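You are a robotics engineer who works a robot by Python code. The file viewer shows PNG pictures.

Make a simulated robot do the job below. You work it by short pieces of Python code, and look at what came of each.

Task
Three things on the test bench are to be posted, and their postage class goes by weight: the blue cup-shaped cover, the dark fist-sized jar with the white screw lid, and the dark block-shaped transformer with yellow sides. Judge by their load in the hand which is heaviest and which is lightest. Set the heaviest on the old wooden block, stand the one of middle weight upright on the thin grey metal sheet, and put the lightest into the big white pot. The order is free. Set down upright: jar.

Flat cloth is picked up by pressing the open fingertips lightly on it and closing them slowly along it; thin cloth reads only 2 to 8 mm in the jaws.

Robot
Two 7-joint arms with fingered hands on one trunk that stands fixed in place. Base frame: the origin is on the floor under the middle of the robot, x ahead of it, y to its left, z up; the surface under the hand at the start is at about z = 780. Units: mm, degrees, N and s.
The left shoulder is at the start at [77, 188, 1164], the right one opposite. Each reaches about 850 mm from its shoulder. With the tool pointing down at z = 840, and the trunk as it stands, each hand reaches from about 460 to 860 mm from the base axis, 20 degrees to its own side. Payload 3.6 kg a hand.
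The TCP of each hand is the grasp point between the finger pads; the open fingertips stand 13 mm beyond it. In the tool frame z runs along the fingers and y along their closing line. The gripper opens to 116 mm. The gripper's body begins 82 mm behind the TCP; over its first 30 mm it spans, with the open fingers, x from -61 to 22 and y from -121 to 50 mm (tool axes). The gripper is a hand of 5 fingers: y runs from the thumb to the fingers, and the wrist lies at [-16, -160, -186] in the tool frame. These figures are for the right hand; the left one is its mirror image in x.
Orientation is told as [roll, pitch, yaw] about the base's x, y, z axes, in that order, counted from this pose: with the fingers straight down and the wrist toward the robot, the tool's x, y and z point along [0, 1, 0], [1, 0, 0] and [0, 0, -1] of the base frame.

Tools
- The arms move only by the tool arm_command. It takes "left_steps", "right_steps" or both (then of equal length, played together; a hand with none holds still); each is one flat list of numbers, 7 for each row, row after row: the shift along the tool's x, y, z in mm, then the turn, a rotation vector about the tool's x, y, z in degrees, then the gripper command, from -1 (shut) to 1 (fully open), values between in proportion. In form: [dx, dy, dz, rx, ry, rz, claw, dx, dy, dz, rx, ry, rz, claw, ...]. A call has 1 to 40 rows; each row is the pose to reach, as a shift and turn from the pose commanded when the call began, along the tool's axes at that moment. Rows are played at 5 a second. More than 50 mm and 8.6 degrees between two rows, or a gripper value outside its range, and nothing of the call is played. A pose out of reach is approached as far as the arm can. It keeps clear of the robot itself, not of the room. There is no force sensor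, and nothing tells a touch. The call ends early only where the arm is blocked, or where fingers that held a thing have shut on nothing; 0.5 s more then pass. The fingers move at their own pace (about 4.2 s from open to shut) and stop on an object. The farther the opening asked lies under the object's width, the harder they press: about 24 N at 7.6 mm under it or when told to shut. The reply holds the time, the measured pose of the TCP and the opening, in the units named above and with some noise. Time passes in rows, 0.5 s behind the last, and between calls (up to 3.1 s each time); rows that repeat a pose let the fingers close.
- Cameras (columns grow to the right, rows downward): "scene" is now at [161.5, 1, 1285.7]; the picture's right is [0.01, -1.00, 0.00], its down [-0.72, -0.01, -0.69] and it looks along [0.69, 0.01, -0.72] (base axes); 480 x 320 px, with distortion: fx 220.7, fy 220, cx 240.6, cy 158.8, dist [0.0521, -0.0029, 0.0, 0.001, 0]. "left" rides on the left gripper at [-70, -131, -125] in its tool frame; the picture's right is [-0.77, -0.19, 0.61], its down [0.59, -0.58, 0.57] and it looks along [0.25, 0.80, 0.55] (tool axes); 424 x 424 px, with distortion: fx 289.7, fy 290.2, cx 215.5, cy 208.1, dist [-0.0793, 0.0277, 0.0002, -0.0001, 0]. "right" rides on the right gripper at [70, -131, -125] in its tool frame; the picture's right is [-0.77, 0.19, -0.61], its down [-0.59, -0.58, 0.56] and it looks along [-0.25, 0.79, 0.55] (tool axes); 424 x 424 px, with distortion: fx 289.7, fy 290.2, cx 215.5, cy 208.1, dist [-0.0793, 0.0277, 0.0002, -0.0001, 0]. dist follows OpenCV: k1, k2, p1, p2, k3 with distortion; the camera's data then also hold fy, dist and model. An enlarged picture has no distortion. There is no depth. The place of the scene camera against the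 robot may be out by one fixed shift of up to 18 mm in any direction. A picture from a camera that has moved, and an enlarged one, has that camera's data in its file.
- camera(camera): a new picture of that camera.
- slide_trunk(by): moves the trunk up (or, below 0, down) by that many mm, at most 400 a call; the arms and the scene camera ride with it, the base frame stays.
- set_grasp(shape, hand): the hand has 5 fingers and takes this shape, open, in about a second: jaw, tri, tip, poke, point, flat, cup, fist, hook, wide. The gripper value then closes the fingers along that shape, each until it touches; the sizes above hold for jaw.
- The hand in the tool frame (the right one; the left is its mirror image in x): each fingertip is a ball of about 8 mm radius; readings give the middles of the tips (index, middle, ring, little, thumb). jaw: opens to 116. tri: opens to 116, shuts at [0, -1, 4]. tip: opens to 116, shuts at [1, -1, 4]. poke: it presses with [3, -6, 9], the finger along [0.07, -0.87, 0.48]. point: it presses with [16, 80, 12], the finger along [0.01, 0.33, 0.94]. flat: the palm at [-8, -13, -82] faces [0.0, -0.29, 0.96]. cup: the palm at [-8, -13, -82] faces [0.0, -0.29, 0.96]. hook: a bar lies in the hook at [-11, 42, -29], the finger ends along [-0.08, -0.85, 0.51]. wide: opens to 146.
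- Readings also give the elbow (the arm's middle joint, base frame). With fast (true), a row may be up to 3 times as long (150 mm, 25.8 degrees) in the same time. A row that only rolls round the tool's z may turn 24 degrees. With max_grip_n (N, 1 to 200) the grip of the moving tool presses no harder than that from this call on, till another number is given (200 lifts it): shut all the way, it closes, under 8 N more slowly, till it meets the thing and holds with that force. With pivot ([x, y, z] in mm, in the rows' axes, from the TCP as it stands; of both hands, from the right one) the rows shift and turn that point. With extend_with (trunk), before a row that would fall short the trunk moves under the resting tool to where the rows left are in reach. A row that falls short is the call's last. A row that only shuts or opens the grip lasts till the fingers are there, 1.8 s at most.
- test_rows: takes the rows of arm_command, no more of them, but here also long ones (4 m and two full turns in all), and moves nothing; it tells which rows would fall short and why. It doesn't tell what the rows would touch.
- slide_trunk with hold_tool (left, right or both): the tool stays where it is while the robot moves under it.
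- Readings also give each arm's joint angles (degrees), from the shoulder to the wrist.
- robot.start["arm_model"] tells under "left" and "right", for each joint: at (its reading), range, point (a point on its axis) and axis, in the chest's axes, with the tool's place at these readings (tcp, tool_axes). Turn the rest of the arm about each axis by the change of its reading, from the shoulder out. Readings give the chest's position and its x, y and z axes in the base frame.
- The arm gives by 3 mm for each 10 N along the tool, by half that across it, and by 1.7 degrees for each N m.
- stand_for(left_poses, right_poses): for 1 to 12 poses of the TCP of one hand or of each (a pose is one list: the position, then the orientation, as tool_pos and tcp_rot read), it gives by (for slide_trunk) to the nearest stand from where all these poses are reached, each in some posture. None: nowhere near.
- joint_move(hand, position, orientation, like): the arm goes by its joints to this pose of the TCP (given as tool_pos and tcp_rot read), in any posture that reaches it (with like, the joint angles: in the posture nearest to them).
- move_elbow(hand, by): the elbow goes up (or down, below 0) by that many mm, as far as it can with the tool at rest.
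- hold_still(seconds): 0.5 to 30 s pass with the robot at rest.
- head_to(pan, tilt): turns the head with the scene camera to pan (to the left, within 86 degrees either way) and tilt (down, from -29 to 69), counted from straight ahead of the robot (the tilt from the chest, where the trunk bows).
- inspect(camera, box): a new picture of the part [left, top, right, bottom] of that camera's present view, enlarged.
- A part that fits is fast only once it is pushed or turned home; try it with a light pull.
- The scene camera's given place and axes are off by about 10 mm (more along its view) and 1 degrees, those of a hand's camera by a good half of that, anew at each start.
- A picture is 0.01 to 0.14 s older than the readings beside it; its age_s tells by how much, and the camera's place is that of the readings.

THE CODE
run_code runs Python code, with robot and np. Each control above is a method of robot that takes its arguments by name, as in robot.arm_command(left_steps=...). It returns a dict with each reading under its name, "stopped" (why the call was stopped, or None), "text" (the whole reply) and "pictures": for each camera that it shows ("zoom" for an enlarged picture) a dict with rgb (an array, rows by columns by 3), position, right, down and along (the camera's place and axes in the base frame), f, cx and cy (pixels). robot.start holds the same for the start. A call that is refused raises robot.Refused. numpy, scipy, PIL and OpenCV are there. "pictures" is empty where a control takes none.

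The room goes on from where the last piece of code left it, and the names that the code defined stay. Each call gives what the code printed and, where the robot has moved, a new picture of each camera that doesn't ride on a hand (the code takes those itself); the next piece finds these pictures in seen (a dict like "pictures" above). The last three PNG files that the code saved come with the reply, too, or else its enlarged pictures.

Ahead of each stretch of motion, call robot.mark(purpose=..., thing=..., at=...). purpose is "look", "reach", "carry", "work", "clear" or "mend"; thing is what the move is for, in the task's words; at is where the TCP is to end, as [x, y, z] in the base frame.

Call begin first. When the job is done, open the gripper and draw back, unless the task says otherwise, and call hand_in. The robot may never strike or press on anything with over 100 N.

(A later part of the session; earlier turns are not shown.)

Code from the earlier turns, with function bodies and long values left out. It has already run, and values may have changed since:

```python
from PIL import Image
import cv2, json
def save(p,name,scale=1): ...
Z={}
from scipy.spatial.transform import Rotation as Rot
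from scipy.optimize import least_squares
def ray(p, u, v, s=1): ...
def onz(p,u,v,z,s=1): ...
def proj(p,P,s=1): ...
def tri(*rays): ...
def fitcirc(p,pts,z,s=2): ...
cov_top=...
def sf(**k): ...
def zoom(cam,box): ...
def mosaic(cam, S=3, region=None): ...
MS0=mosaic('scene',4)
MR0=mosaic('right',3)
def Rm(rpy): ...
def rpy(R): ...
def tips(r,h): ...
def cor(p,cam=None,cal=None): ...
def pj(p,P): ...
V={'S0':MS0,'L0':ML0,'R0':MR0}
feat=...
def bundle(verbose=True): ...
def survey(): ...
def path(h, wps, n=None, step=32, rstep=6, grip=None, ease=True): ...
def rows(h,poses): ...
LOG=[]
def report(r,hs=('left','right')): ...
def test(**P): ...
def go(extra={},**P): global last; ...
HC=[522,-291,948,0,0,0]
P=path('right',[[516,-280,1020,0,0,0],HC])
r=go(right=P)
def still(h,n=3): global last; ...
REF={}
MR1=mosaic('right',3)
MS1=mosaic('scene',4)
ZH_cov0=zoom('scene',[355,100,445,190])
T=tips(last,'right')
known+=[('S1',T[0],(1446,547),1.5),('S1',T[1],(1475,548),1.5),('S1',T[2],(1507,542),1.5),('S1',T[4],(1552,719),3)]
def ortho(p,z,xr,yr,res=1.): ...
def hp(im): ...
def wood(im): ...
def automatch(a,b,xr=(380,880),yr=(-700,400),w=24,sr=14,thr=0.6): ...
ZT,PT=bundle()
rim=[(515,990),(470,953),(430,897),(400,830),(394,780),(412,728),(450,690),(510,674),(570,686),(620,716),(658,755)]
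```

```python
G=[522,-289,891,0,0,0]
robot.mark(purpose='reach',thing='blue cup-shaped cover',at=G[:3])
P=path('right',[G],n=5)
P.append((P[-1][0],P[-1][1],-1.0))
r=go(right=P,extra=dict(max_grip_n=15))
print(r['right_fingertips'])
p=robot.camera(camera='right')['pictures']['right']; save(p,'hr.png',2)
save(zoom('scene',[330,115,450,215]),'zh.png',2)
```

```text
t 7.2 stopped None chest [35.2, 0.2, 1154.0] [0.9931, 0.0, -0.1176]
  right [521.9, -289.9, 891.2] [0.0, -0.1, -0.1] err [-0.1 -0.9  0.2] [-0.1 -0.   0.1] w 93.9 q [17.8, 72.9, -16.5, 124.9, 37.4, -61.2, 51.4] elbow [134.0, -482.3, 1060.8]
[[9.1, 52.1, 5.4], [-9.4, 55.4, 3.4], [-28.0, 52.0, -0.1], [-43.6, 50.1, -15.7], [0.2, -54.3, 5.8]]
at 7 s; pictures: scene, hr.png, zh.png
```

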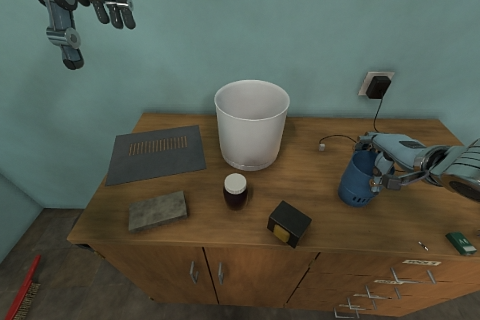

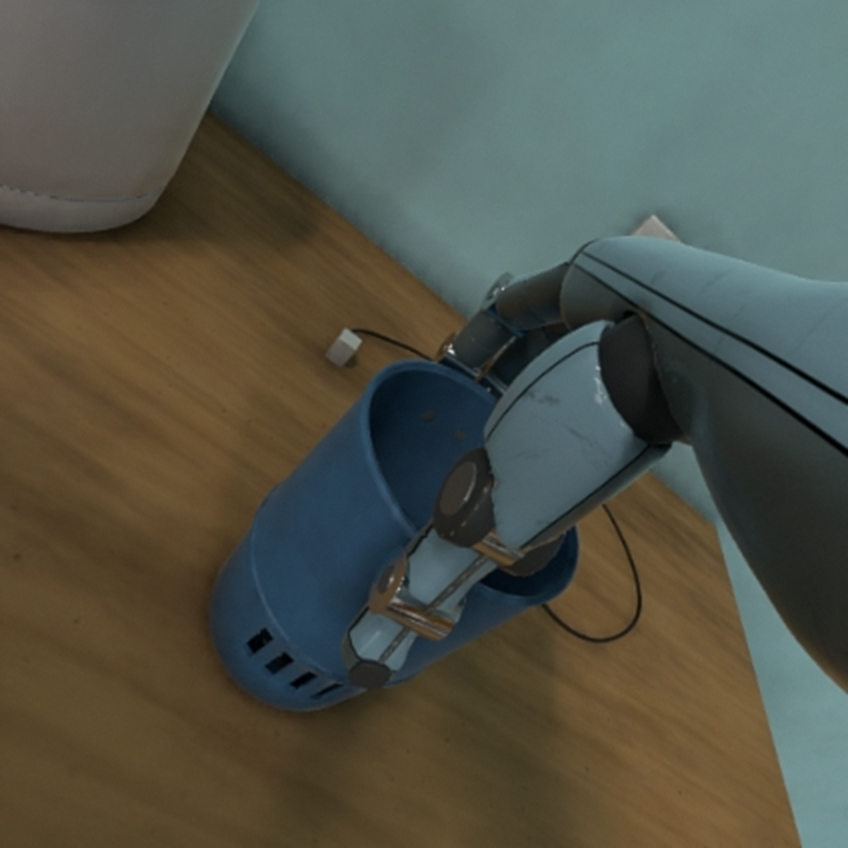

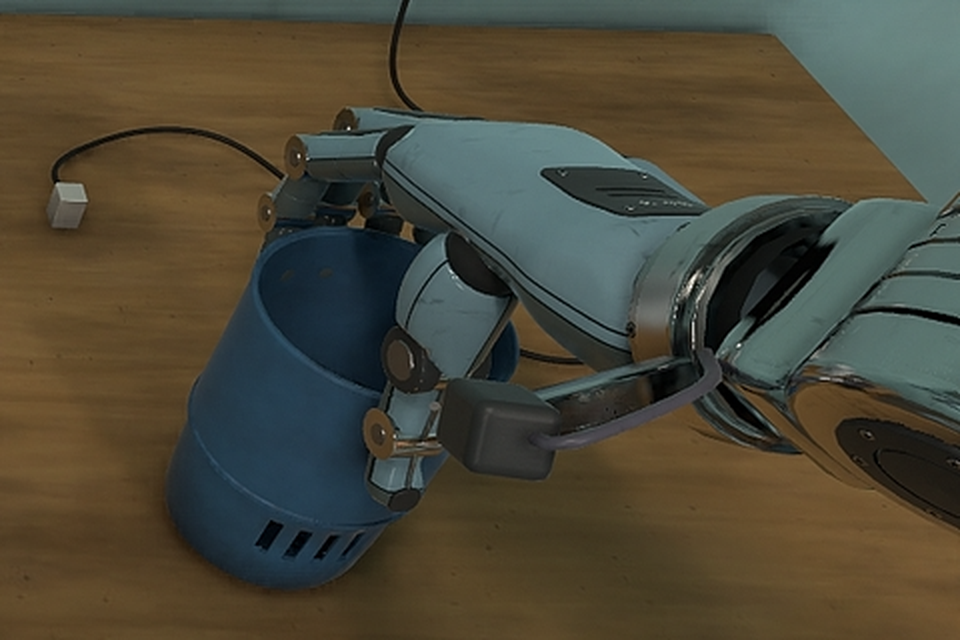

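```python
robot.mark(purpose='work',thing='blue cup-shaped cover (lift to weigh it)',at=HC[:3])
r=go(right=path('right',[HC],n=5))
LOAD={}; LOAD['cov']=still('right',2)
print(last['right_fingertips'])
MR2=mosaic('right',3); save(MR2,'mr2.png')
ZH_cov1=zoom('scene',[355,100,445,190]); ZH_cov1['cam']='scene'; save(ZH_cov1,'zh.png',2)
```

```text
t 8.7 stopped None chest [35.3, 0.1, 1154.0] [0.993, 0.0, -0.1178]
  right [522.5, -289.8, 947.4] [0.0, 0.1, -0.1] err [ 0.5  1.2 -0.6] [0.1 0.  0.1] w 93.9 q [22.1, 78.2, -11.9, 126.9, 47.1, -65.6, 50.8] elbow [143.3, -487.9, 1094.1]
t 9.2 stopped None chest [35.3, 0.1, 1154.0] [0.993, 0.0, -0.1178]
  right [522.7, -289.9, 947.4] [0.0, 0.0, -0.1] err [ 0.7  1.1 -0.6] [0.  0.  0.1] w 93.9 q [22.0, 78.2, -11.9, 126.9, 47.1, -65.6, 50.8] elbow [143.3, -487.9, 1094.1]
t 9.7 stopped None chest [35.3, 0.1, 1154.0] [0.993, 0.0, -0.1178]
  right [522.9, -289.9, 947.7] [0.0, 0.1, -0.1] err [ 0.9  1.1 -0.3] [0.1 0.  0.1] w 93.9 q [22.1, 78.2, -11.9, 126.9, 47.2, -65.6, 50.7] elbow [143.3, -487.9, 1094.1]
[[9.1, 52.1, 5.4], [-9.4, 55.4, 3.4], [-28.0, 52.0, -0.1], [-43.6, 50.1, -15.7], [-1.5, -54.6, 5.5]]
at 10 s; pictures: scene, mr2.png, zh.png
```

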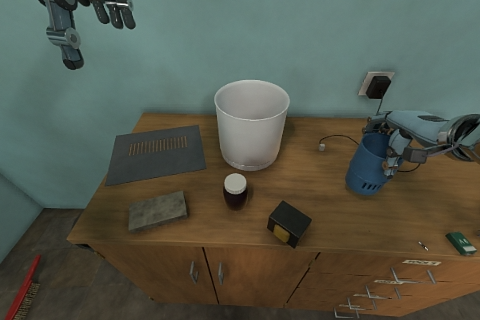

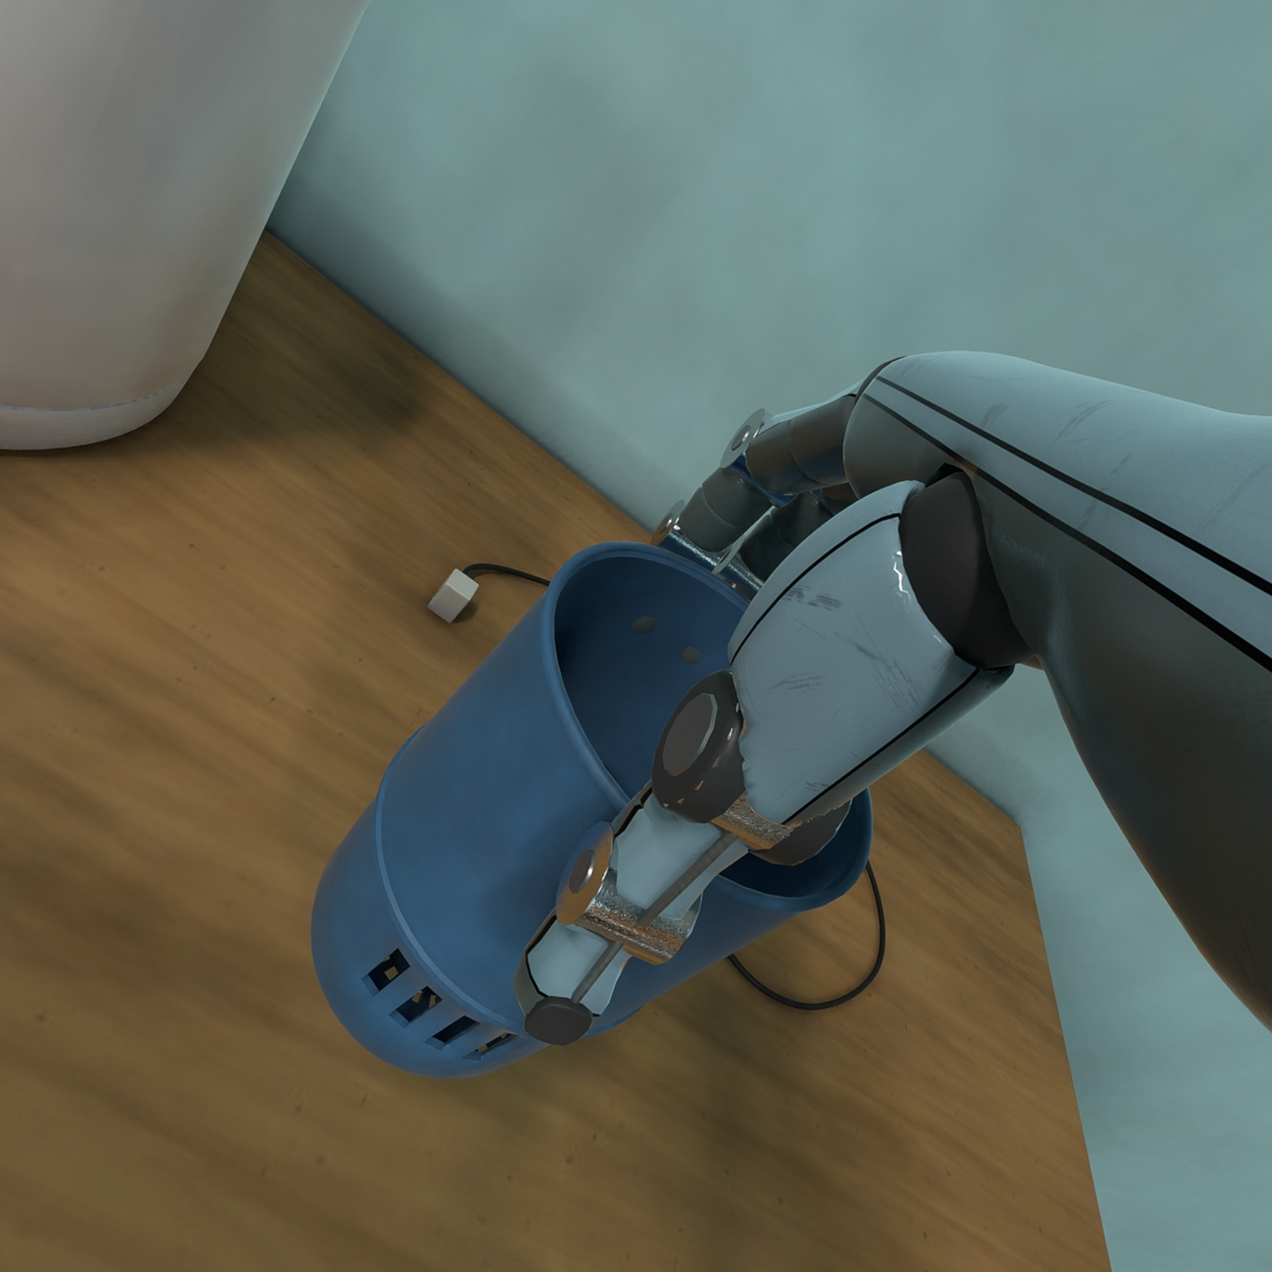

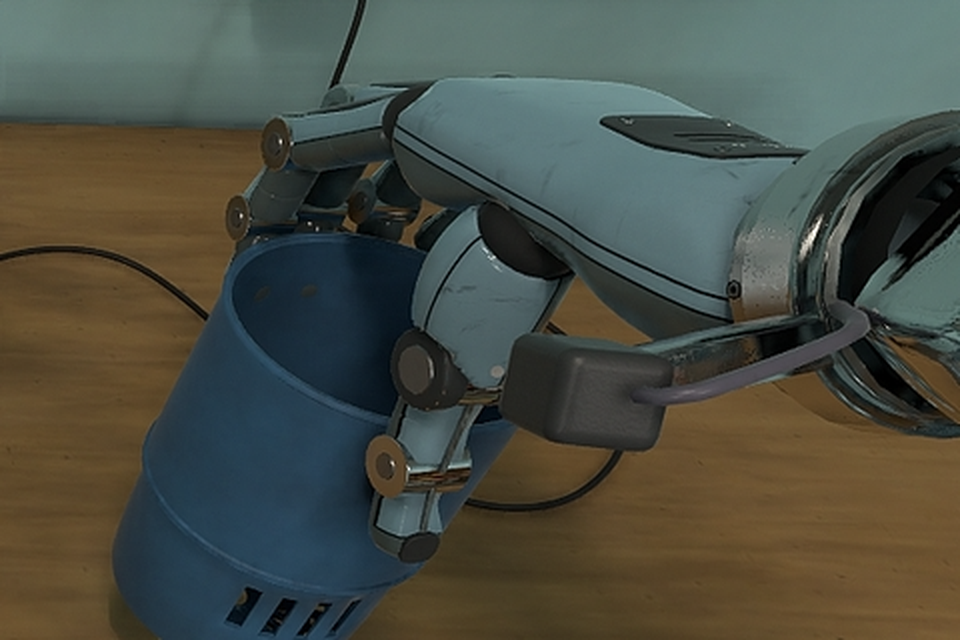

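```python
def matches(pa,pb,z,xr,yr,w=20,sr=8,thr=0.7,res=0.5,stride=28):
    A,G=ortho(pa,z,xr,yr,res); B,_=ortho(pb,z,xr,yr,res)
    ma,mb=wood(A),wood(B); ga,gb=hp(A),hp(B); out=[]
    for i in range(w+sr+6,A.shape[0]-w-sr-6,stride):
        for j in range(w+sr+6,A.shape[1]-w-sr-6,stride):
            e=w+12
            if ma[i-e:i+e,j-e:j+e].mean()<0.998 or mb[i-e:i+e,j-e:j+e].mean()<0.998: continue
            c=cv2.matchTemplate(gb[i-w-sr:i+w+sr+1,j-w-sr:j+w+sr+1],ga[i-w:i+w+1,j-w:j+w+1],cv2.TM_CCOEFF_NORMED)
            y,x=np.unravel_index(c.argmax(),c.shape)
            if c.max()<thr or min(y,x)==0 or max(y,x)==2*sr: continue
            sp=lambda l,m,r:0.5*(l-r)/(l-2*m+r)
            di=y-sr+sp(*c[y-1:y+2,x]); dj=x-sr+sp(*c[y,x-1:x+2])
            out.append([*G[i,j],*pj(pb,G[i,j]-np.array([di,dj,0])*res)])
    return np.array(out)
def handshift(Ma,Mb,tcp,xr=(380,880),yr=(-700,400)):
    # rigid motion of the hand between two mosaics, as shift of the TCP and turn in base axes
    pa=cor(Ma); x=np.zeros(6)
    def moved(x):
        Q=Rot.from_rotvec(np.radians(x[3:])).as_matrix(); q=dict(pa)
        q.update(position=tcp+x[:3]+Q@(pa['position']-tcp),right=Q@pa['right'],down=Q@pa['down'],along=Q@pa['along'],rgb=Mb['rgb']); return q
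    x[:3]=Mb['position']-Ma['position']
    for it in range(3):
        m=matches(pa,moved(x),ZT,xr,yr,sr=24 if it==0 else 5)
        s=least_squares(lambda x:(pj(moved(x),m[:,:3])-m[:,3:]).ravel(),x,loss='soft_l1',f_scale=0.2); x=s.x
    sd=np.sqrt(np.diag(np.linalg.inv(s.jac.T@s.jac)))*1.48*np.median(np.abs(s.fun))
    print(len(m),'shift',x[:3],'turn mdeg',1000*x[3:],'sd',sd[:3],1000*sd[3:]); return x
x=handshift(MR1,MR2,np.array(HC[:3],float))
MS2=mosaic('scene',4)
handshift(MS1,MS2,np.array([35.,0,1154])); handshift(MS0,MS1,np.array([35.,0,1154]))
AM=robot.start['arm_model']
def fk(h,q,r=None):
    m=AM[h]; Q=np.eye(3); t=np.zeros(3); ax=[];pt=[]
    for a,p,q0,qi in zip(m['axis'],m['point'],m['at'],q):
        a=np.array(a)/np.linalg.norm(a); p=np.array(p); ax.append(Q@a); pt.append(Q@p+t)
        Ri=Rot.from_rotvec(a*np.radians(qi-q0)).as_matrix(); t=t+Q@(p-Ri@p); Q=Q@Ri
    P=Q@np.array(m['tcp'])+t; Rt=Q@np.array(m['tool_axes']).T
    r=r or last; Cq=np.array(r['chest axes']).T; c=np.array(r['chest position'])
    ax=np.array(ax)@Cq.T; pt=np.array(pt)@Cq.T+c; P=Cq@P+c
    J=np.vstack([np.cross(ax,P-pt).T,ax.T])
    return P,Cq@Rt,J,pt
for r,c in LOG:
    P,Q,J,pt=fk('right',r['right_joint angles'],r); print(r['clock'],np.array(r['right_tool_pos'])-P,rpy(Q),r['left_tool_pos'],r['left_tcp_rot'])
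print(J)
```

```text
code14:8: RuntimeWarning: Mean of empty slice.
  if ma[i-e:i+e,j-e:j+e].mean()<0.998 or mb[i-e:i+e,j-e:j+e].mean()<0.998: continue
numpy/_core/_methods.py:144: RuntimeWarning: invalid value encountered in scalar divide
  ret = ret.dtype.type(ret / rcount)
441 shift [1.3  0.41 0.3 ] turn mdeg [32.35 15.02  8.41] sd [0.01 0.01 0.01] [1.96 3.14 1.51]
975 shift [ 0.03 -0.05 -0.01] turn mdeg [2.96 1.19 0.73] sd [0.01 0.01 0.01] [0.56 0.87 0.4 ]
971 shift [-0.33 -0.13  0.86] turn mdeg [ 6.73 -4.44 24.05] sd [0.01 0.01 0.01] [0.71 1.09 0.51]
2.8 [ 0.67 -0.73 -0.16] [0.04 0.01 0.01] [463.0, 187.7, 1200.0] [-0.1, 0.0, 0.0]
3.3 [ 0.64 -0.11  0.05] [-0.05  0.   -0.01] [463.0, 187.6, 1199.9] [-0.1, 0.1, 0.0]
3.8 [ 0.64 -0.21  0.05] [-0.05  0.   -0.01] [463.0, 187.6, 1199.9] [-0.1, 0.1, 0.0]
4.3 [ 0.64 -0.21  0.05] [-0.05  0.   -0.01] [463.0, 187.7, 1199.9] [-0.1, 0.1, 0.0]
7.2 [ 0.45 -0.69  1.54] [ 0.03 -0.05 -0.01] [462.9, 187.7, 1200.0] [-0.1, 0.0, 0.0]
8.7 [ 0.37  0.55 -0.79] [ 0.01 -0.05 -0.03] [463.1, 187.7, 1199.9] [-0.1, 0.1, 0.0]
9.2 [ 0.99  0.7  -0.02] [ 0.01  0.04 -0.06] [463.1, 187.6, 1199.9] [-0.1, 0.1, 0.0]
9.7 [ 1.02  0.23 -0.29] [0.01 0.02 0.05] [463.1, 187.6, 1199.9] [-0.1, 0.1, 0.0]
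[[ 243.28   -1.62  179.14 -167.02 -133.9   108.53   10.82]
 [ 144.1  -310.59  -54.79  370.67  153.36  188.56   31.28]
 [ 440.51  145.44  429.12   71.33 -101.53  109.77   12.04]
 [   0.03   -0.96    0.16   -0.02    0.69    0.52    0.74]
 [  -0.96   -0.11   -0.97   -0.2     0.71   -0.63    0.  ]
 [   0.29   -0.25   -0.19    0.98    0.15    0.57   -0.67]]
at 10 s; pictures: 221_zoom.png, 222_zoom.png, 223_zoom.png
```

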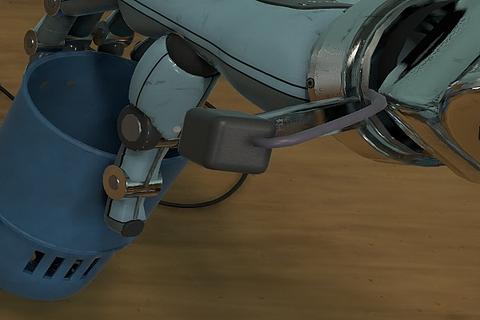

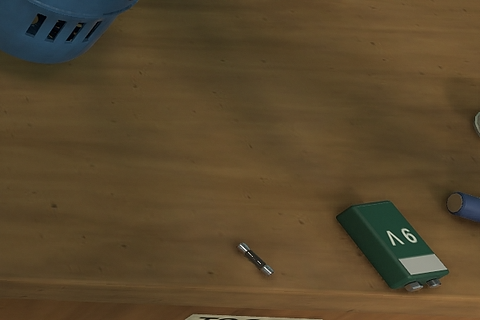

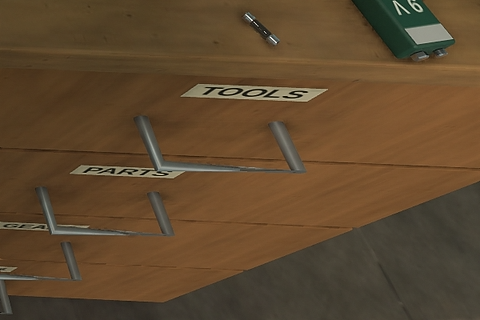

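```python
import warnings; warnings.filterwarnings('ignore')
HT=[416,-104,880,0,0,-38.8]
P=path('left',[[419,-78,965,0,0,-36],HT])
test(left=P)
robot.mark(purpose='reach',thing='dark block-shaped transformer',at=[416,-104,816])
r=go(left=P)
REF['tr']=still('left',1)
ML3=mosaic('left',3); MS3=mosaic('scene',4)
save(ML3,'ml3.png'); save(MS3,'ms3.png')
```

```text
{'left': 15} every row is in reach
left fingertips at the last pose, as now bent (base frame): [[460.0, -152.0, 875.0], [472.0, -138.0, 875.0], [483.0, -124.0, 880.0], [493.0, -111.0, 900.0], [362.0, -62.0, 876.0]]
t 13.2 stopped None chest [36.3, 0.0, 1154.5] [0.993, 0.0001, -0.1185]
  left [413.2, -104.5, 878.0] [0.0, 0.2, -38.9] err [-2.8 -0.5 -2. ] [0.2 0.  0.1] w 115.7 q [64.2, 35.2, -69.6, 131.0, 23.4, -78.3, 65.6] elbow [341.2, 294.2, 1030.0]
t 13.7 stopped None chest [36.4, 0.0, 1154.5] [0.993, 0.0, -0.1185]
  left [413.3, -104.3, 878.2] [0.0, 0.1, -38.8] err [-2.7 -0.3 -1.8] [0.1 0.  0. ] w 115.7 q [64.2, 35.3, -69.6, 131.0, 23.5, -78.3, 65.6] elbow [341.2, 294.2, 1030.0]
at 14 s; pictures: scene, ml3.png, ms3.png
```

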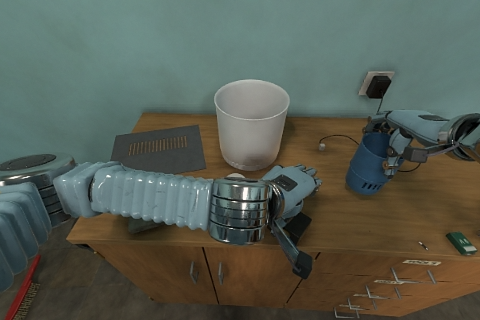

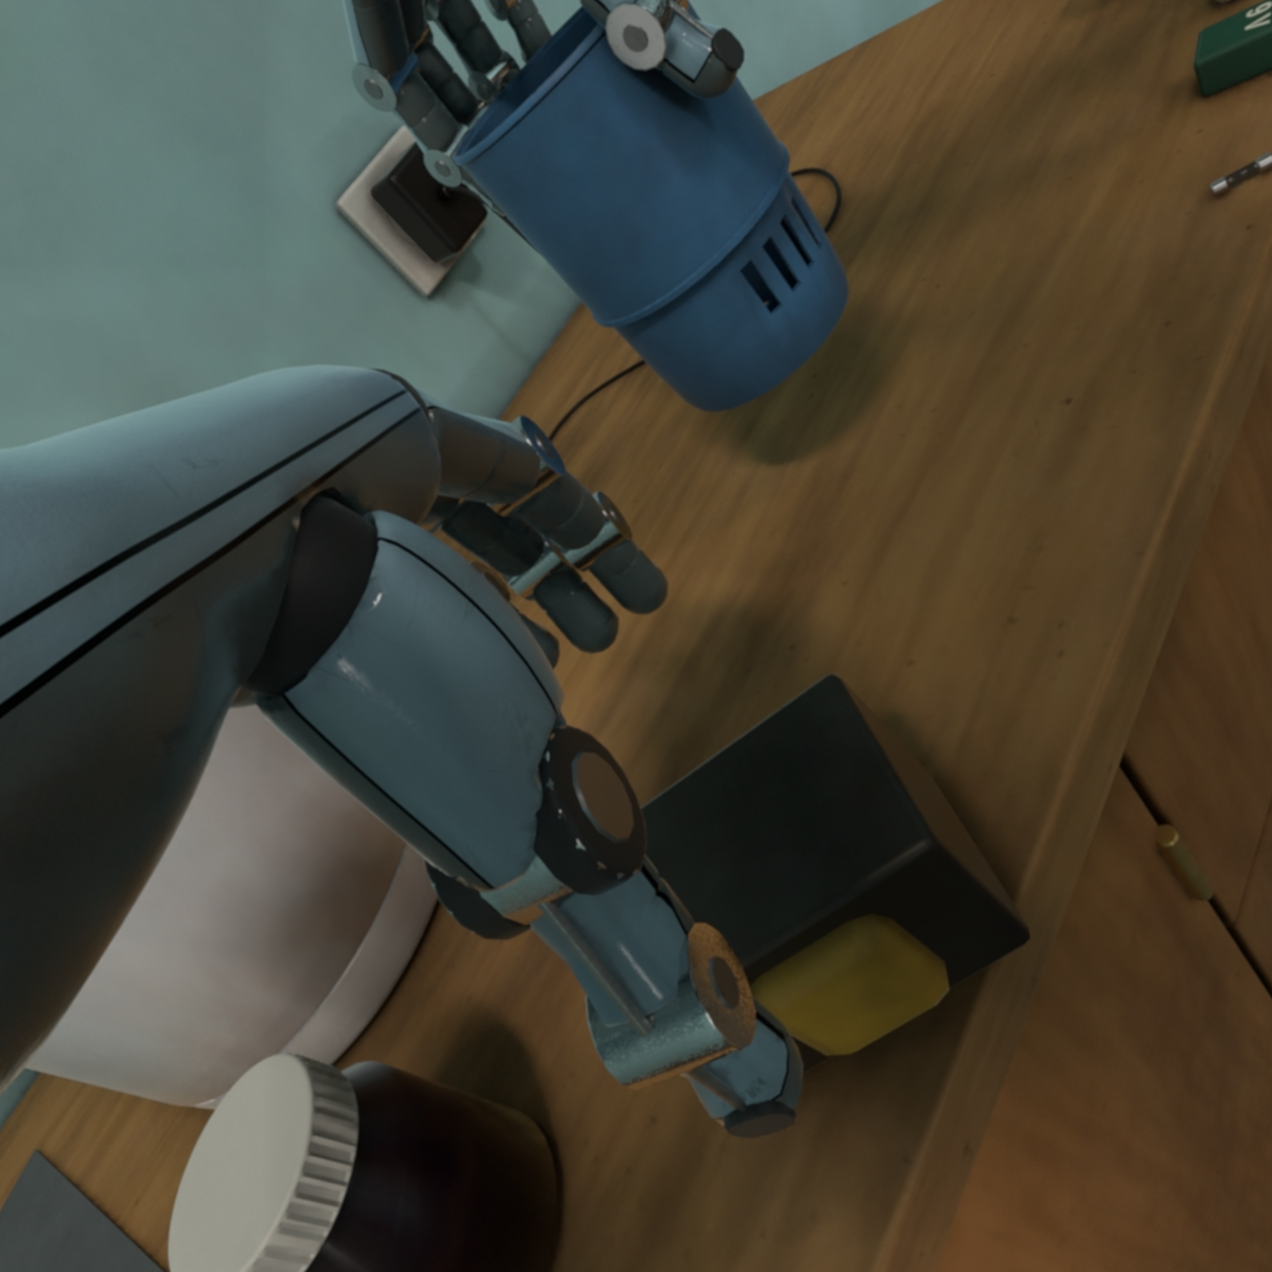

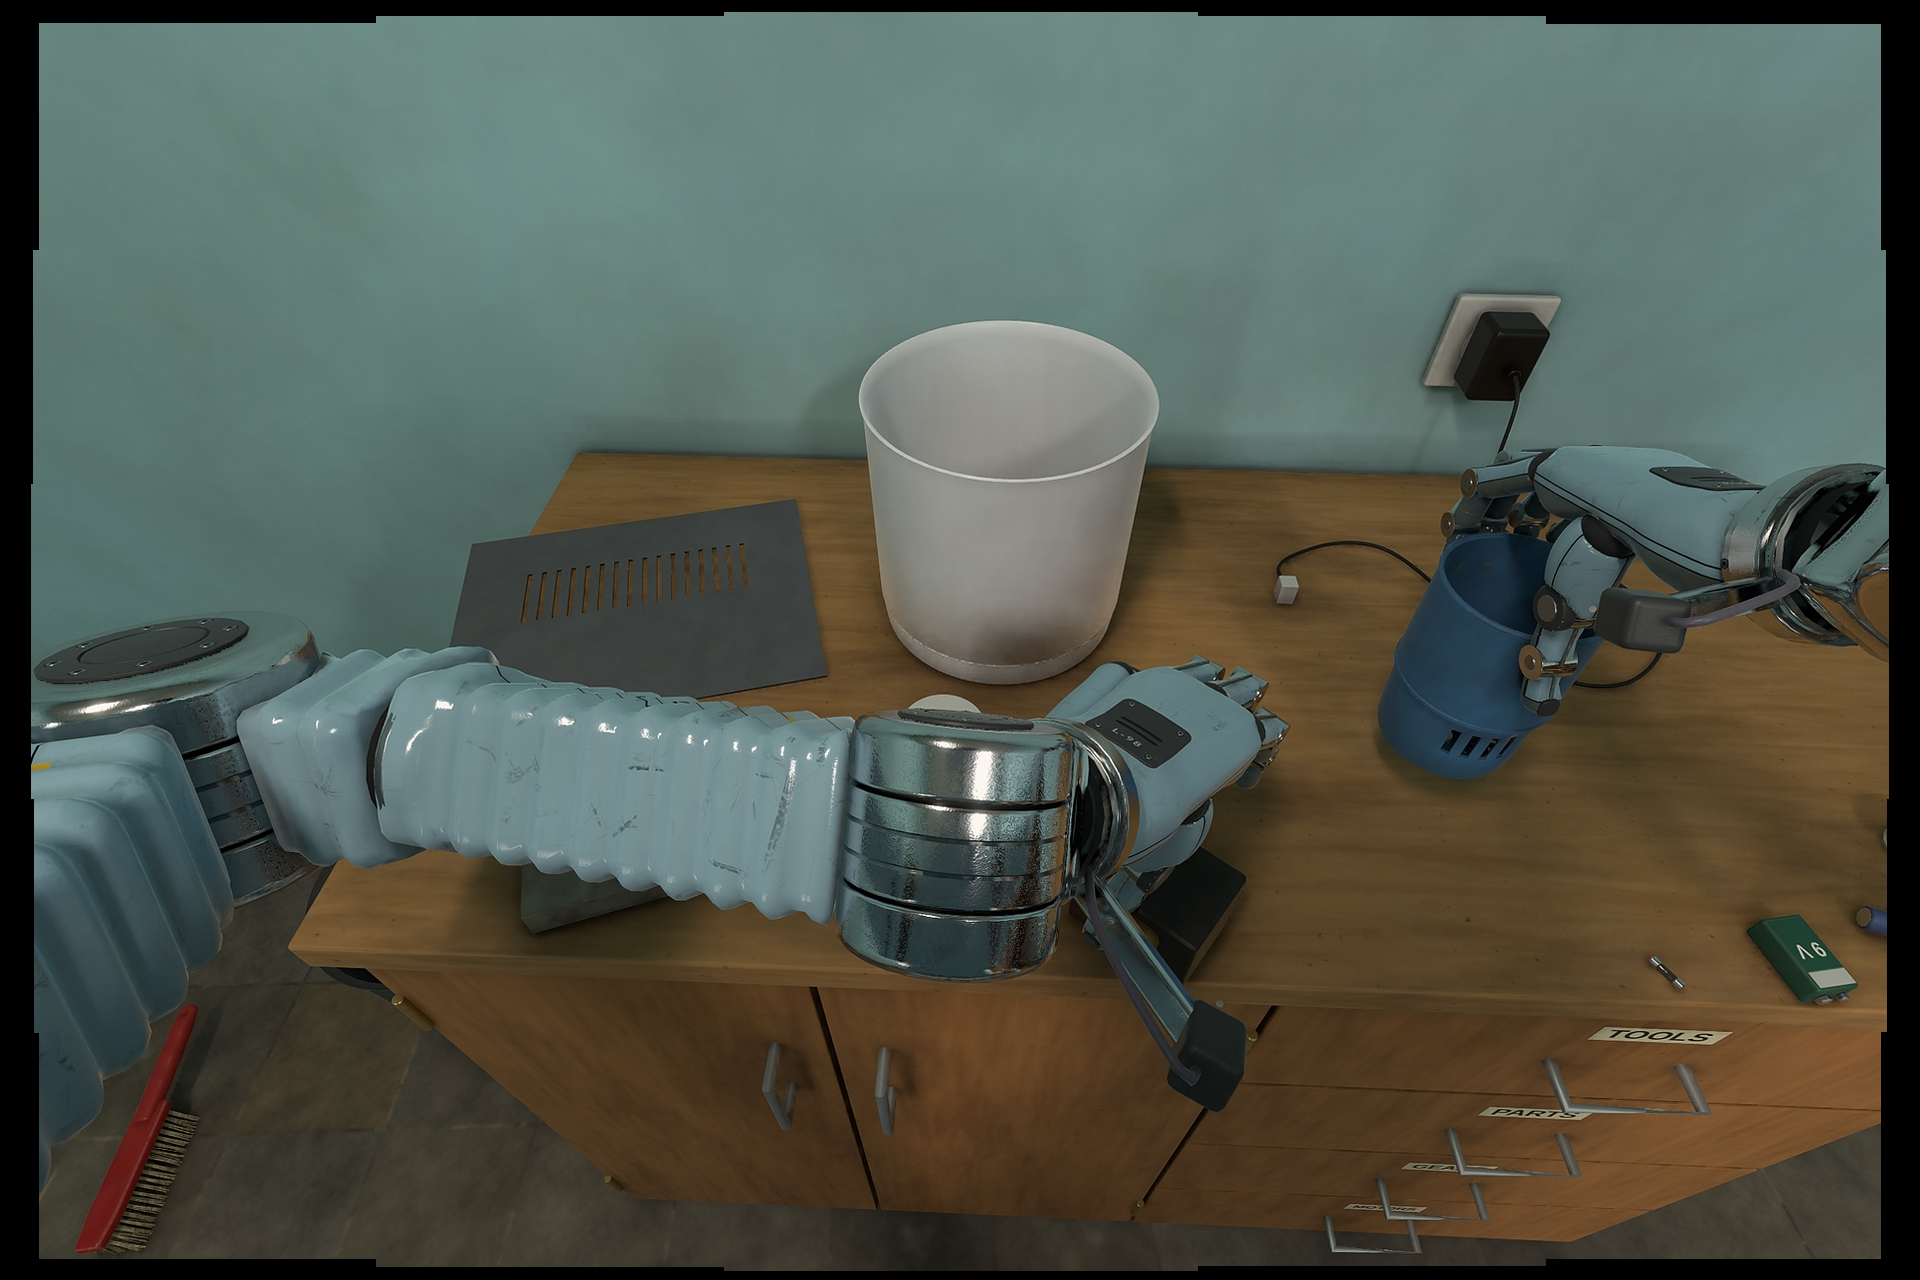

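```python
V.update(L3=ML3)
feat['shNR'][1]['L3']=(37,1151)
feat['trB']=(None,{'S0':(1247,878),'L3':(835,672)})
feat['trCb']=(0,{'S0':(1177,993),'L3':(1031,937)})
feat['trC']=(None,{'S0':(1196,950),'L3':(932,841)})
feat['speck']=(0,{'S0':(1467,919),'L3':(1068,401)})
ZT,PT=bundle(False)
automatch('S0','L3')
ZT,PT=bundle()
survey()
def box_pts(c,yaw,hx,hy,z0,z1):
    a=np.radians(yaw); u=np.array([np.cos(a),np.sin(a),0]); v=np.array([-np.sin(a),np.cos(a),0])
    return np.array([np.array([c[0],c[1],z])+sx*hx*u+sy*hy*v for z in (z0,z1) for sx,sy in ((1,1),(1,-1),(-1,-1),(-1,1))])
def draw(p,boxes,name,s=1,crop=None):
    im=cv2.resize(p['rgb'],None,fx=s,fy=s,interpolation=cv2.INTER_CUBIC); im=(255*(im/255.)**0.65).astype('uint8')
    for B in boxes:
        uv=(pj(p,B)+.5)*s-.5
        E=[(0,1),(1,2),(2,3),(3,0),(4,5),(5,6),(6,7),(7,4),(0,4),(1,5),(2,6),(3,7)] if len(B)==8 else [(i,i+1) for i in range(len(B)-1)]
        for i,j in E: cv2.line(im,tuple(int(v) for v in np.round(uv[i])),tuple(int(v) for v in np.round(uv[j])),(255,0,0),1,cv2.LINE_AA)
    if crop: im=im[int(crop[1]*s):int(crop[3]*s),int(crop[0]*s):int(crop[2]*s)]
    Image.fromarray(im).save(name)
c=[416,-104]
BX=[box_pts(c,51.2,39.2,28.8,ZT,838.5),box_pts(c,51.2,19.5,38,ZT+10,828.5)]
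draw(cor(ML3),BX,'o1.png',2,[620,640,1100,1100]); draw(cor(Z['tr'],'scene'),BX,'o2.png',2); draw(cor(MR0),BX,'o3.png',4,[0,1100,150,1272])
```

```text
S0 L3 62 [-4.69  1.11] [3.22 1.86]
{'scene': array([ -0.82,  -6.73, -10.44,  -0.06,  -0.89,  -1.34]), 'left': array([-3.37,  5.08, -2.14, -0.18, -0.02,  0.11]), 'right': array([ 4.19,  7.32, -5.6 , -0.04,  0.02,  0.44])} bench 783.6218145908359 sd [1.44 1.13 0.78 0.11 0.13 0.1  0.98 1.02 1.45 0.16 0.13 0.11 0.87 0.81 1.55 0.09 0.12 0.11 1.43] rms 3.012087057246134 max 79.64229936212152
shFR [822.19 181.9  785.65]
shNR [607.36 119.38 786.21]
shNL [527.2  397.16 785.67]
tFL [893.12 414.29 783.62]
bFR [507.55 169.25 801.73]
bFL [460.48 294.58 804.55]
tFR [ 890.23 -715.78  783.54]
plug [ 708.62 -249.1   802.04]
trB [ 413.83 -152.49  840.36]
trCb [ 369.39 -116.87  783.62]
trC [ 371.69 -117.77  836.68]
speck [ 422.23 -302.73  783.6 ]
jar bottom [491.3   25.34  31.55] top z 871.0 (array([491.28,  24.99,  26.68]), np.float64(0.665236280049406))
cov bottom [ 519.8  -292.77   37.63] top z 915.0 (array([ 519.84, -292.81,   45.4 ]), np.float64(0.3015076257110607))
pot bottom [696.76 -10.01  95.69] top z 979.0 (array([696.41, -10.21, 101.72]), np.float64(2.946151319016238))
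tr [ 415.93 -104.38  840.5 ] [np.float64(57.8), np.float64(78.0), np.float64(56.9), np.float64(78.0)] 51.2894248440838
blk [449.41 220.1  803.  ] [np.float64(134.8), np.float64(74.3), np.float64(134.8), np.float64(75.1)] 110.01444877204808
sheet [[823.04 182.78 785.62]
 [603.91 121.56 785.62]
 [526.61 397.32 785.62]
 [745.61 459.11 785.62]] [674.79 290.19 785.62]
at 14 s; pictures: o1.png, o2.png, o3.png
```

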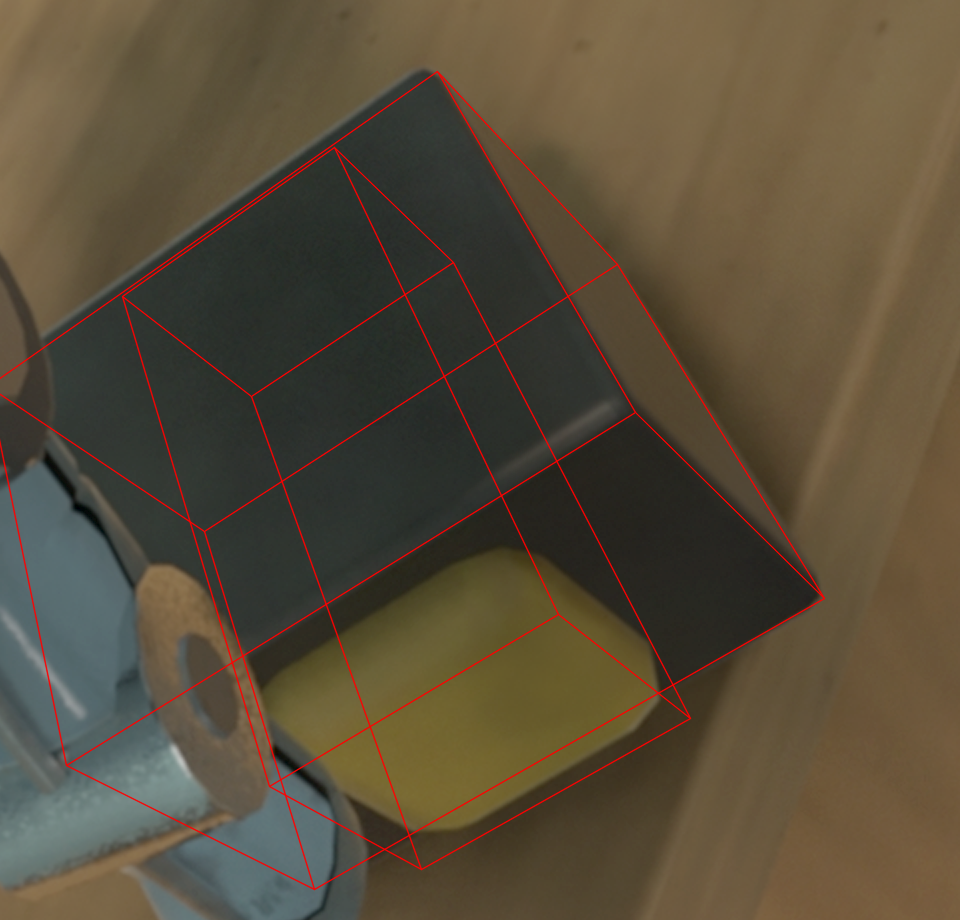

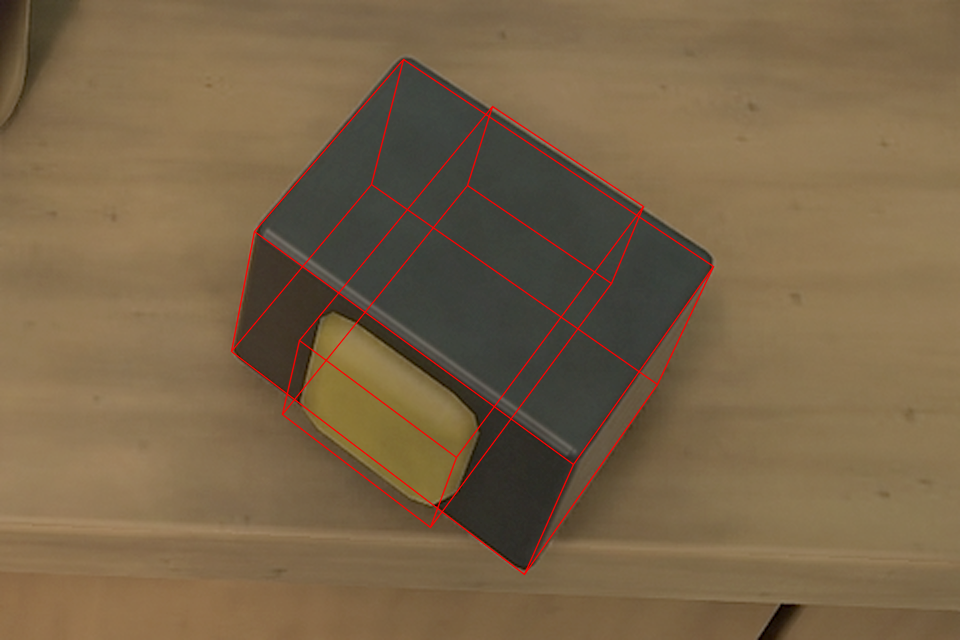

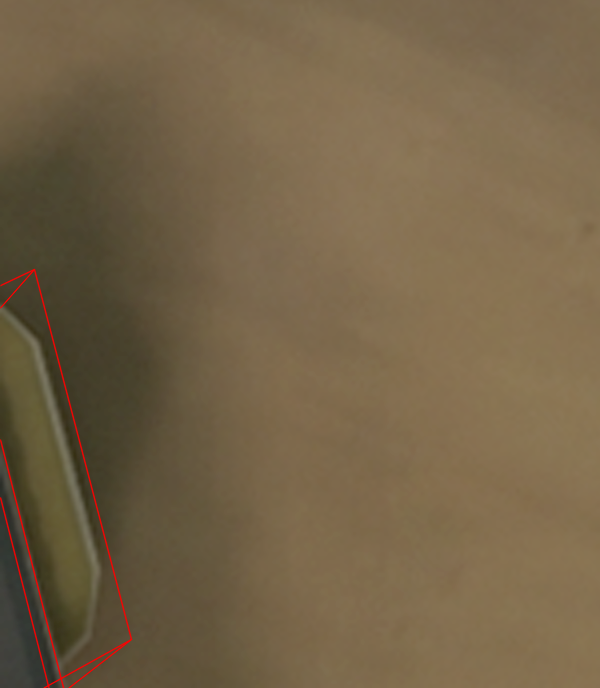

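```python
del feat['shNR'][1]['L3']
print(pj(cor(ML3),PT['shFR']))
feat['shFR'][1]['L3']=(37,1151)
ZT,PT=bundle(False); automatch('S0','L3'); ZT,PT=bundle(); survey()
c=[416,-104]
BX=[box_pts(c,51.2,39.2,28.8,ZT,ZT+57),box_pts(c,51.2,19.5,38,ZT+10,ZT+47)]
draw(cor(ML3),BX,'o1.png',2,[620,640,1100,1100]); draw(cor(Z['tr'],'scene'),BX,'o2.png',2)
```

```text
[  34.71 1146.81]
S0 L3 60 [-0.13 -0.02] [0.31 0.66]
{'scene': array([ -0.66,  -7.06, -10.82,  -0.11,  -0.93,  -1.33]), 'left': array([-3.27,  4.73, -2.09, -0.23, -0.05,  0.28]), 'right': array([ 3.91,  7.8 , -5.07, -0.03,  0.01,  0.46])} bench 782.3737647321568 sd [1.35 1.12 0.69 0.11 0.12 0.09 0.9  0.94 1.32 0.14 0.12 0.1  0.85 0.78 1.5  0.09 0.12 0.1  1.32] rms 0.204200519482641 max 1.9494568368479175
shFR [822.65 183.18 784.48]
shNR [604.38 122.   784.4 ]
shNL [527.79 398.99 784.42]
tFL [894.5  415.82 782.37]
bFR [507.71 170.2  800.7 ]
bFL [460.8  296.06 803.24]
tFR [ 890.89 -716.3   782.3 ]
plug [ 709.05 -249.2   801.07]
trB [ 412.77 -151.87  841.65]
trCb [ 370.04 -116.98  782.38]
trC [ 369.83 -116.83  839.97]
speck [ 422.68 -303.36  782.37]
jar bottom [491.72  25.71  31.65] top z 870.0 (array([491.75,  25.31,  26.75]), np.float64(0.6769942696846734))
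cov bottom [ 520.27 -293.19   37.73] top z 914.0 (array([ 520.43, -293.31,   45.48]), np.float64(0.30330403550898666))
pot bottom [697.63  -9.69  95.97] top z 978.0 (array([697.68, -10.  , 101.94]), np.float64(2.8885239490968218))
tr [ 416.15 -104.41  839.5 ] [np.float64(57.9), np.float64(78.2), np.float64(57.0), np.float64(78.2)] 51.312827259971975
blk [449.61 220.98 802.  ] [np.float64(135.1), np.float64(74.4), np.float64(135.2), np.float64(75.3)] 109.99588933133855
sheet [[824.02 183.64 784.37]
 [604.55 122.23 784.37]
 [527.12 398.91 784.37]
 [746.6  460.82 784.37]] [675.57 291.4  784.37]
at 14 s; pictures: o1.png, o2.png
```

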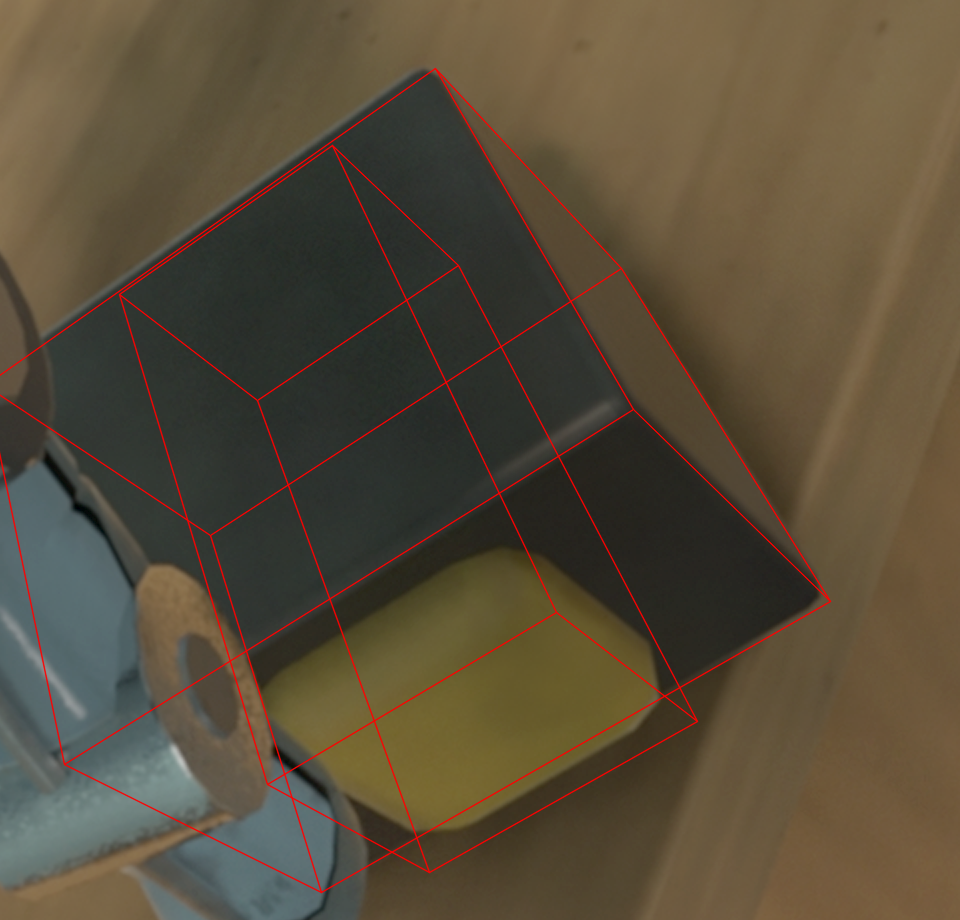

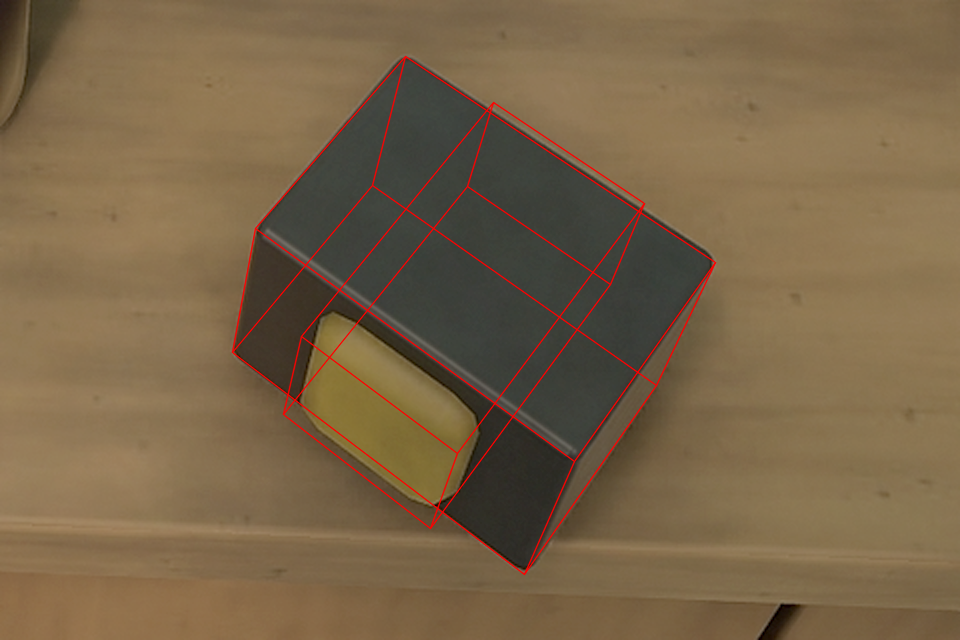

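```python
GT=[417.3,-104.5,815,0,0,-38.8]
robot.mark(purpose='reach',thing='dark block-shaped transformer',at=GT[:3])
P=path('left',[GT],n=5,grip=0.75)
P.append((P[-1][0],P[-1][1],-1.0))
r=go(left=P,extra=dict(max_grip_n=200))
print(r['left_fingertips'],r['right_tool_pos'],r['right_fingertips'])
p=robot.camera(camera='left')['pictures']['left']; save(p,'hl.png',2)
ZG_tr=zoom('left',[150,170,330,350]); ZG_tr['cam']='left'; save(ZG_tr,'zh.png',2)
```

```text
t 16.9 stopped None chest [36.0, 0.3, 1154.5] [0.993, 0.0003, -0.1182]
  left [415.1, -103.0, 814.4] [0.0, 0.1, -38.8] err [-2.2  1.5 -0.6] [0.1 0.  0. ] w 86.7 q [56.9, 33.9, -74.7, 124.9, 13.4, -71.2, 64.8] elbow [316.3, 300.0, 994.2]
[[-9.1, 45.5, 5.5], [10.4, 46.1, 4.9], [28.6, 41.4, -0.4], [44.4, 43.3, -16.0], [-0.1, -50.4, 4.9]] [522.4, -290.5, 948.4] [[7.9, 52.4, 4.6], [-10.1, 53.8, 5.2], [-26.9, 51.4, 0.0], [-43.6, 50.1, -15.7], [0.1, -54.3, 5.9]]
at 17 s; pictures: scene, hl.png, zh.png
```

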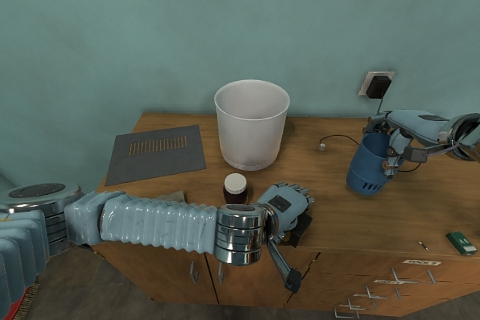

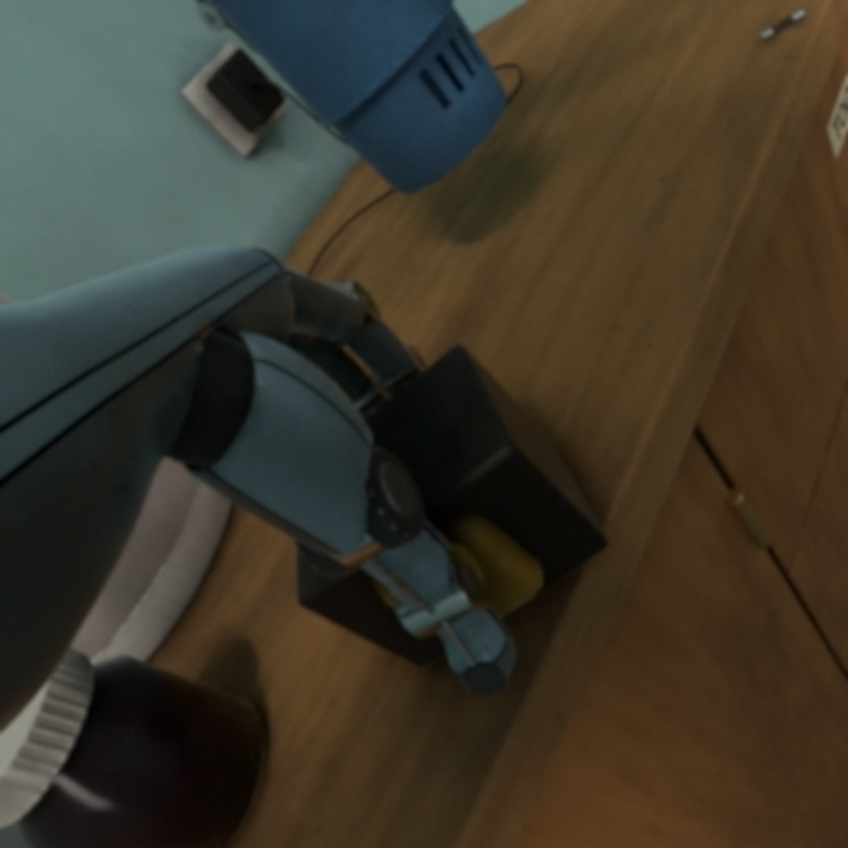

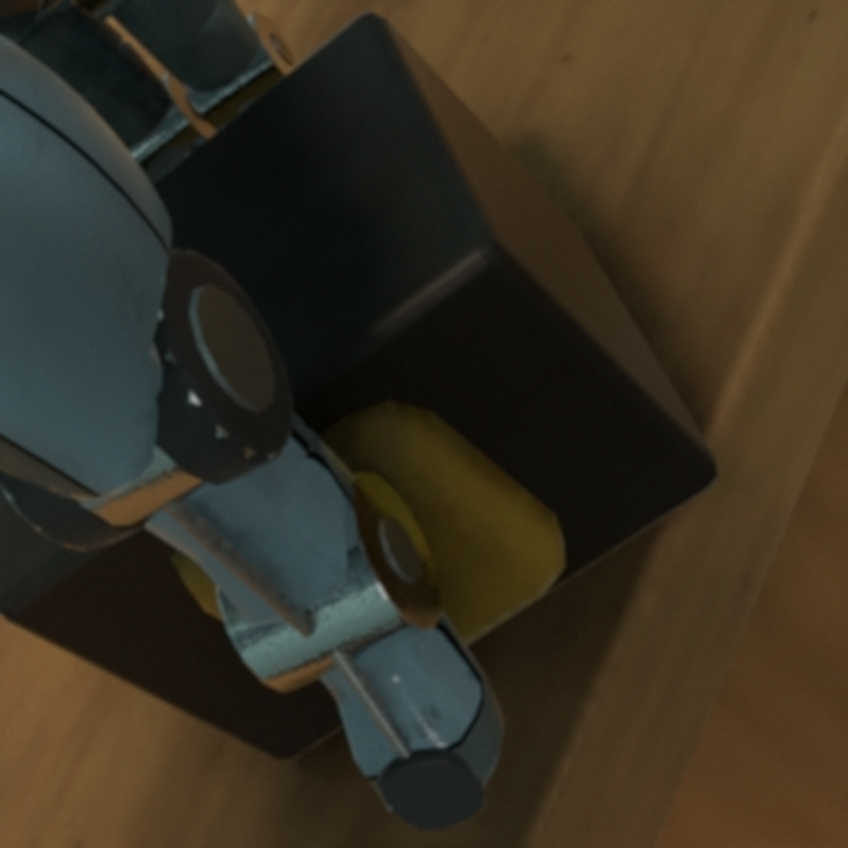

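```python
robot.mark(purpose='work',thing='dark block-shaped transformer (lift to weigh it)',at=HT[:3])
r=go(left=path('left',[HT],n=7))
LOAD['tr']=still('left',1)
print(last['left_fingertips'])
ML4=mosaic('left',3); save(ML4,'ml4.png')
z=zoom('left',[150,170,330,350]); save(z,'zh.png',2)
x=handshift(ML3,ML4,np.array(HT[:3],float))
```

```text
t 18.7 stopped None chest [34.7, -0.8, 1154.7] [0.993, 0.0001, -0.1181]
  left [415.5, -104.7, 879.1] [-0.1, 0.4, -38.8] err [-0.5 -0.7 -0.9] [ 0.4 -0.1 -0. ] w 86.6 q [63.7, 35.0, -69.2, 130.6, 23.4, -78.2, 65.0] elbow [337.4, 294.0, 1029.0]
t 19.2 stopped None chest [34.9, -0.8, 1154.6] [0.993, 0.0001, -0.1183]
  left [415.6, -104.5, 878.6] [-0.1, 0.4, -38.8] err [-0.4 -0.5 -1.4] [ 0.4 -0.1 -0. ] w 86.6 q [63.7, 35.1, -69.3, 130.6, 23.4, -78.2, 65.0] elbow [339.2, 292.5, 1031.4]
[[-7.6, 44.2, 5.1], [10.4, 46.1, 4.9], [27.8, 40.0, -0.9], [44.4, 43.3, -16.0], [1.7, -50.2, 4.5]]
415 shift [ 1.51 -0.27 -0.45] turn mdeg [42.45 88.13 11.34] sd [0.03 0.03 0.04] [5.38 8.74 3.84]
at 19 s; pictures: scene, ml4.png, zh.png
```

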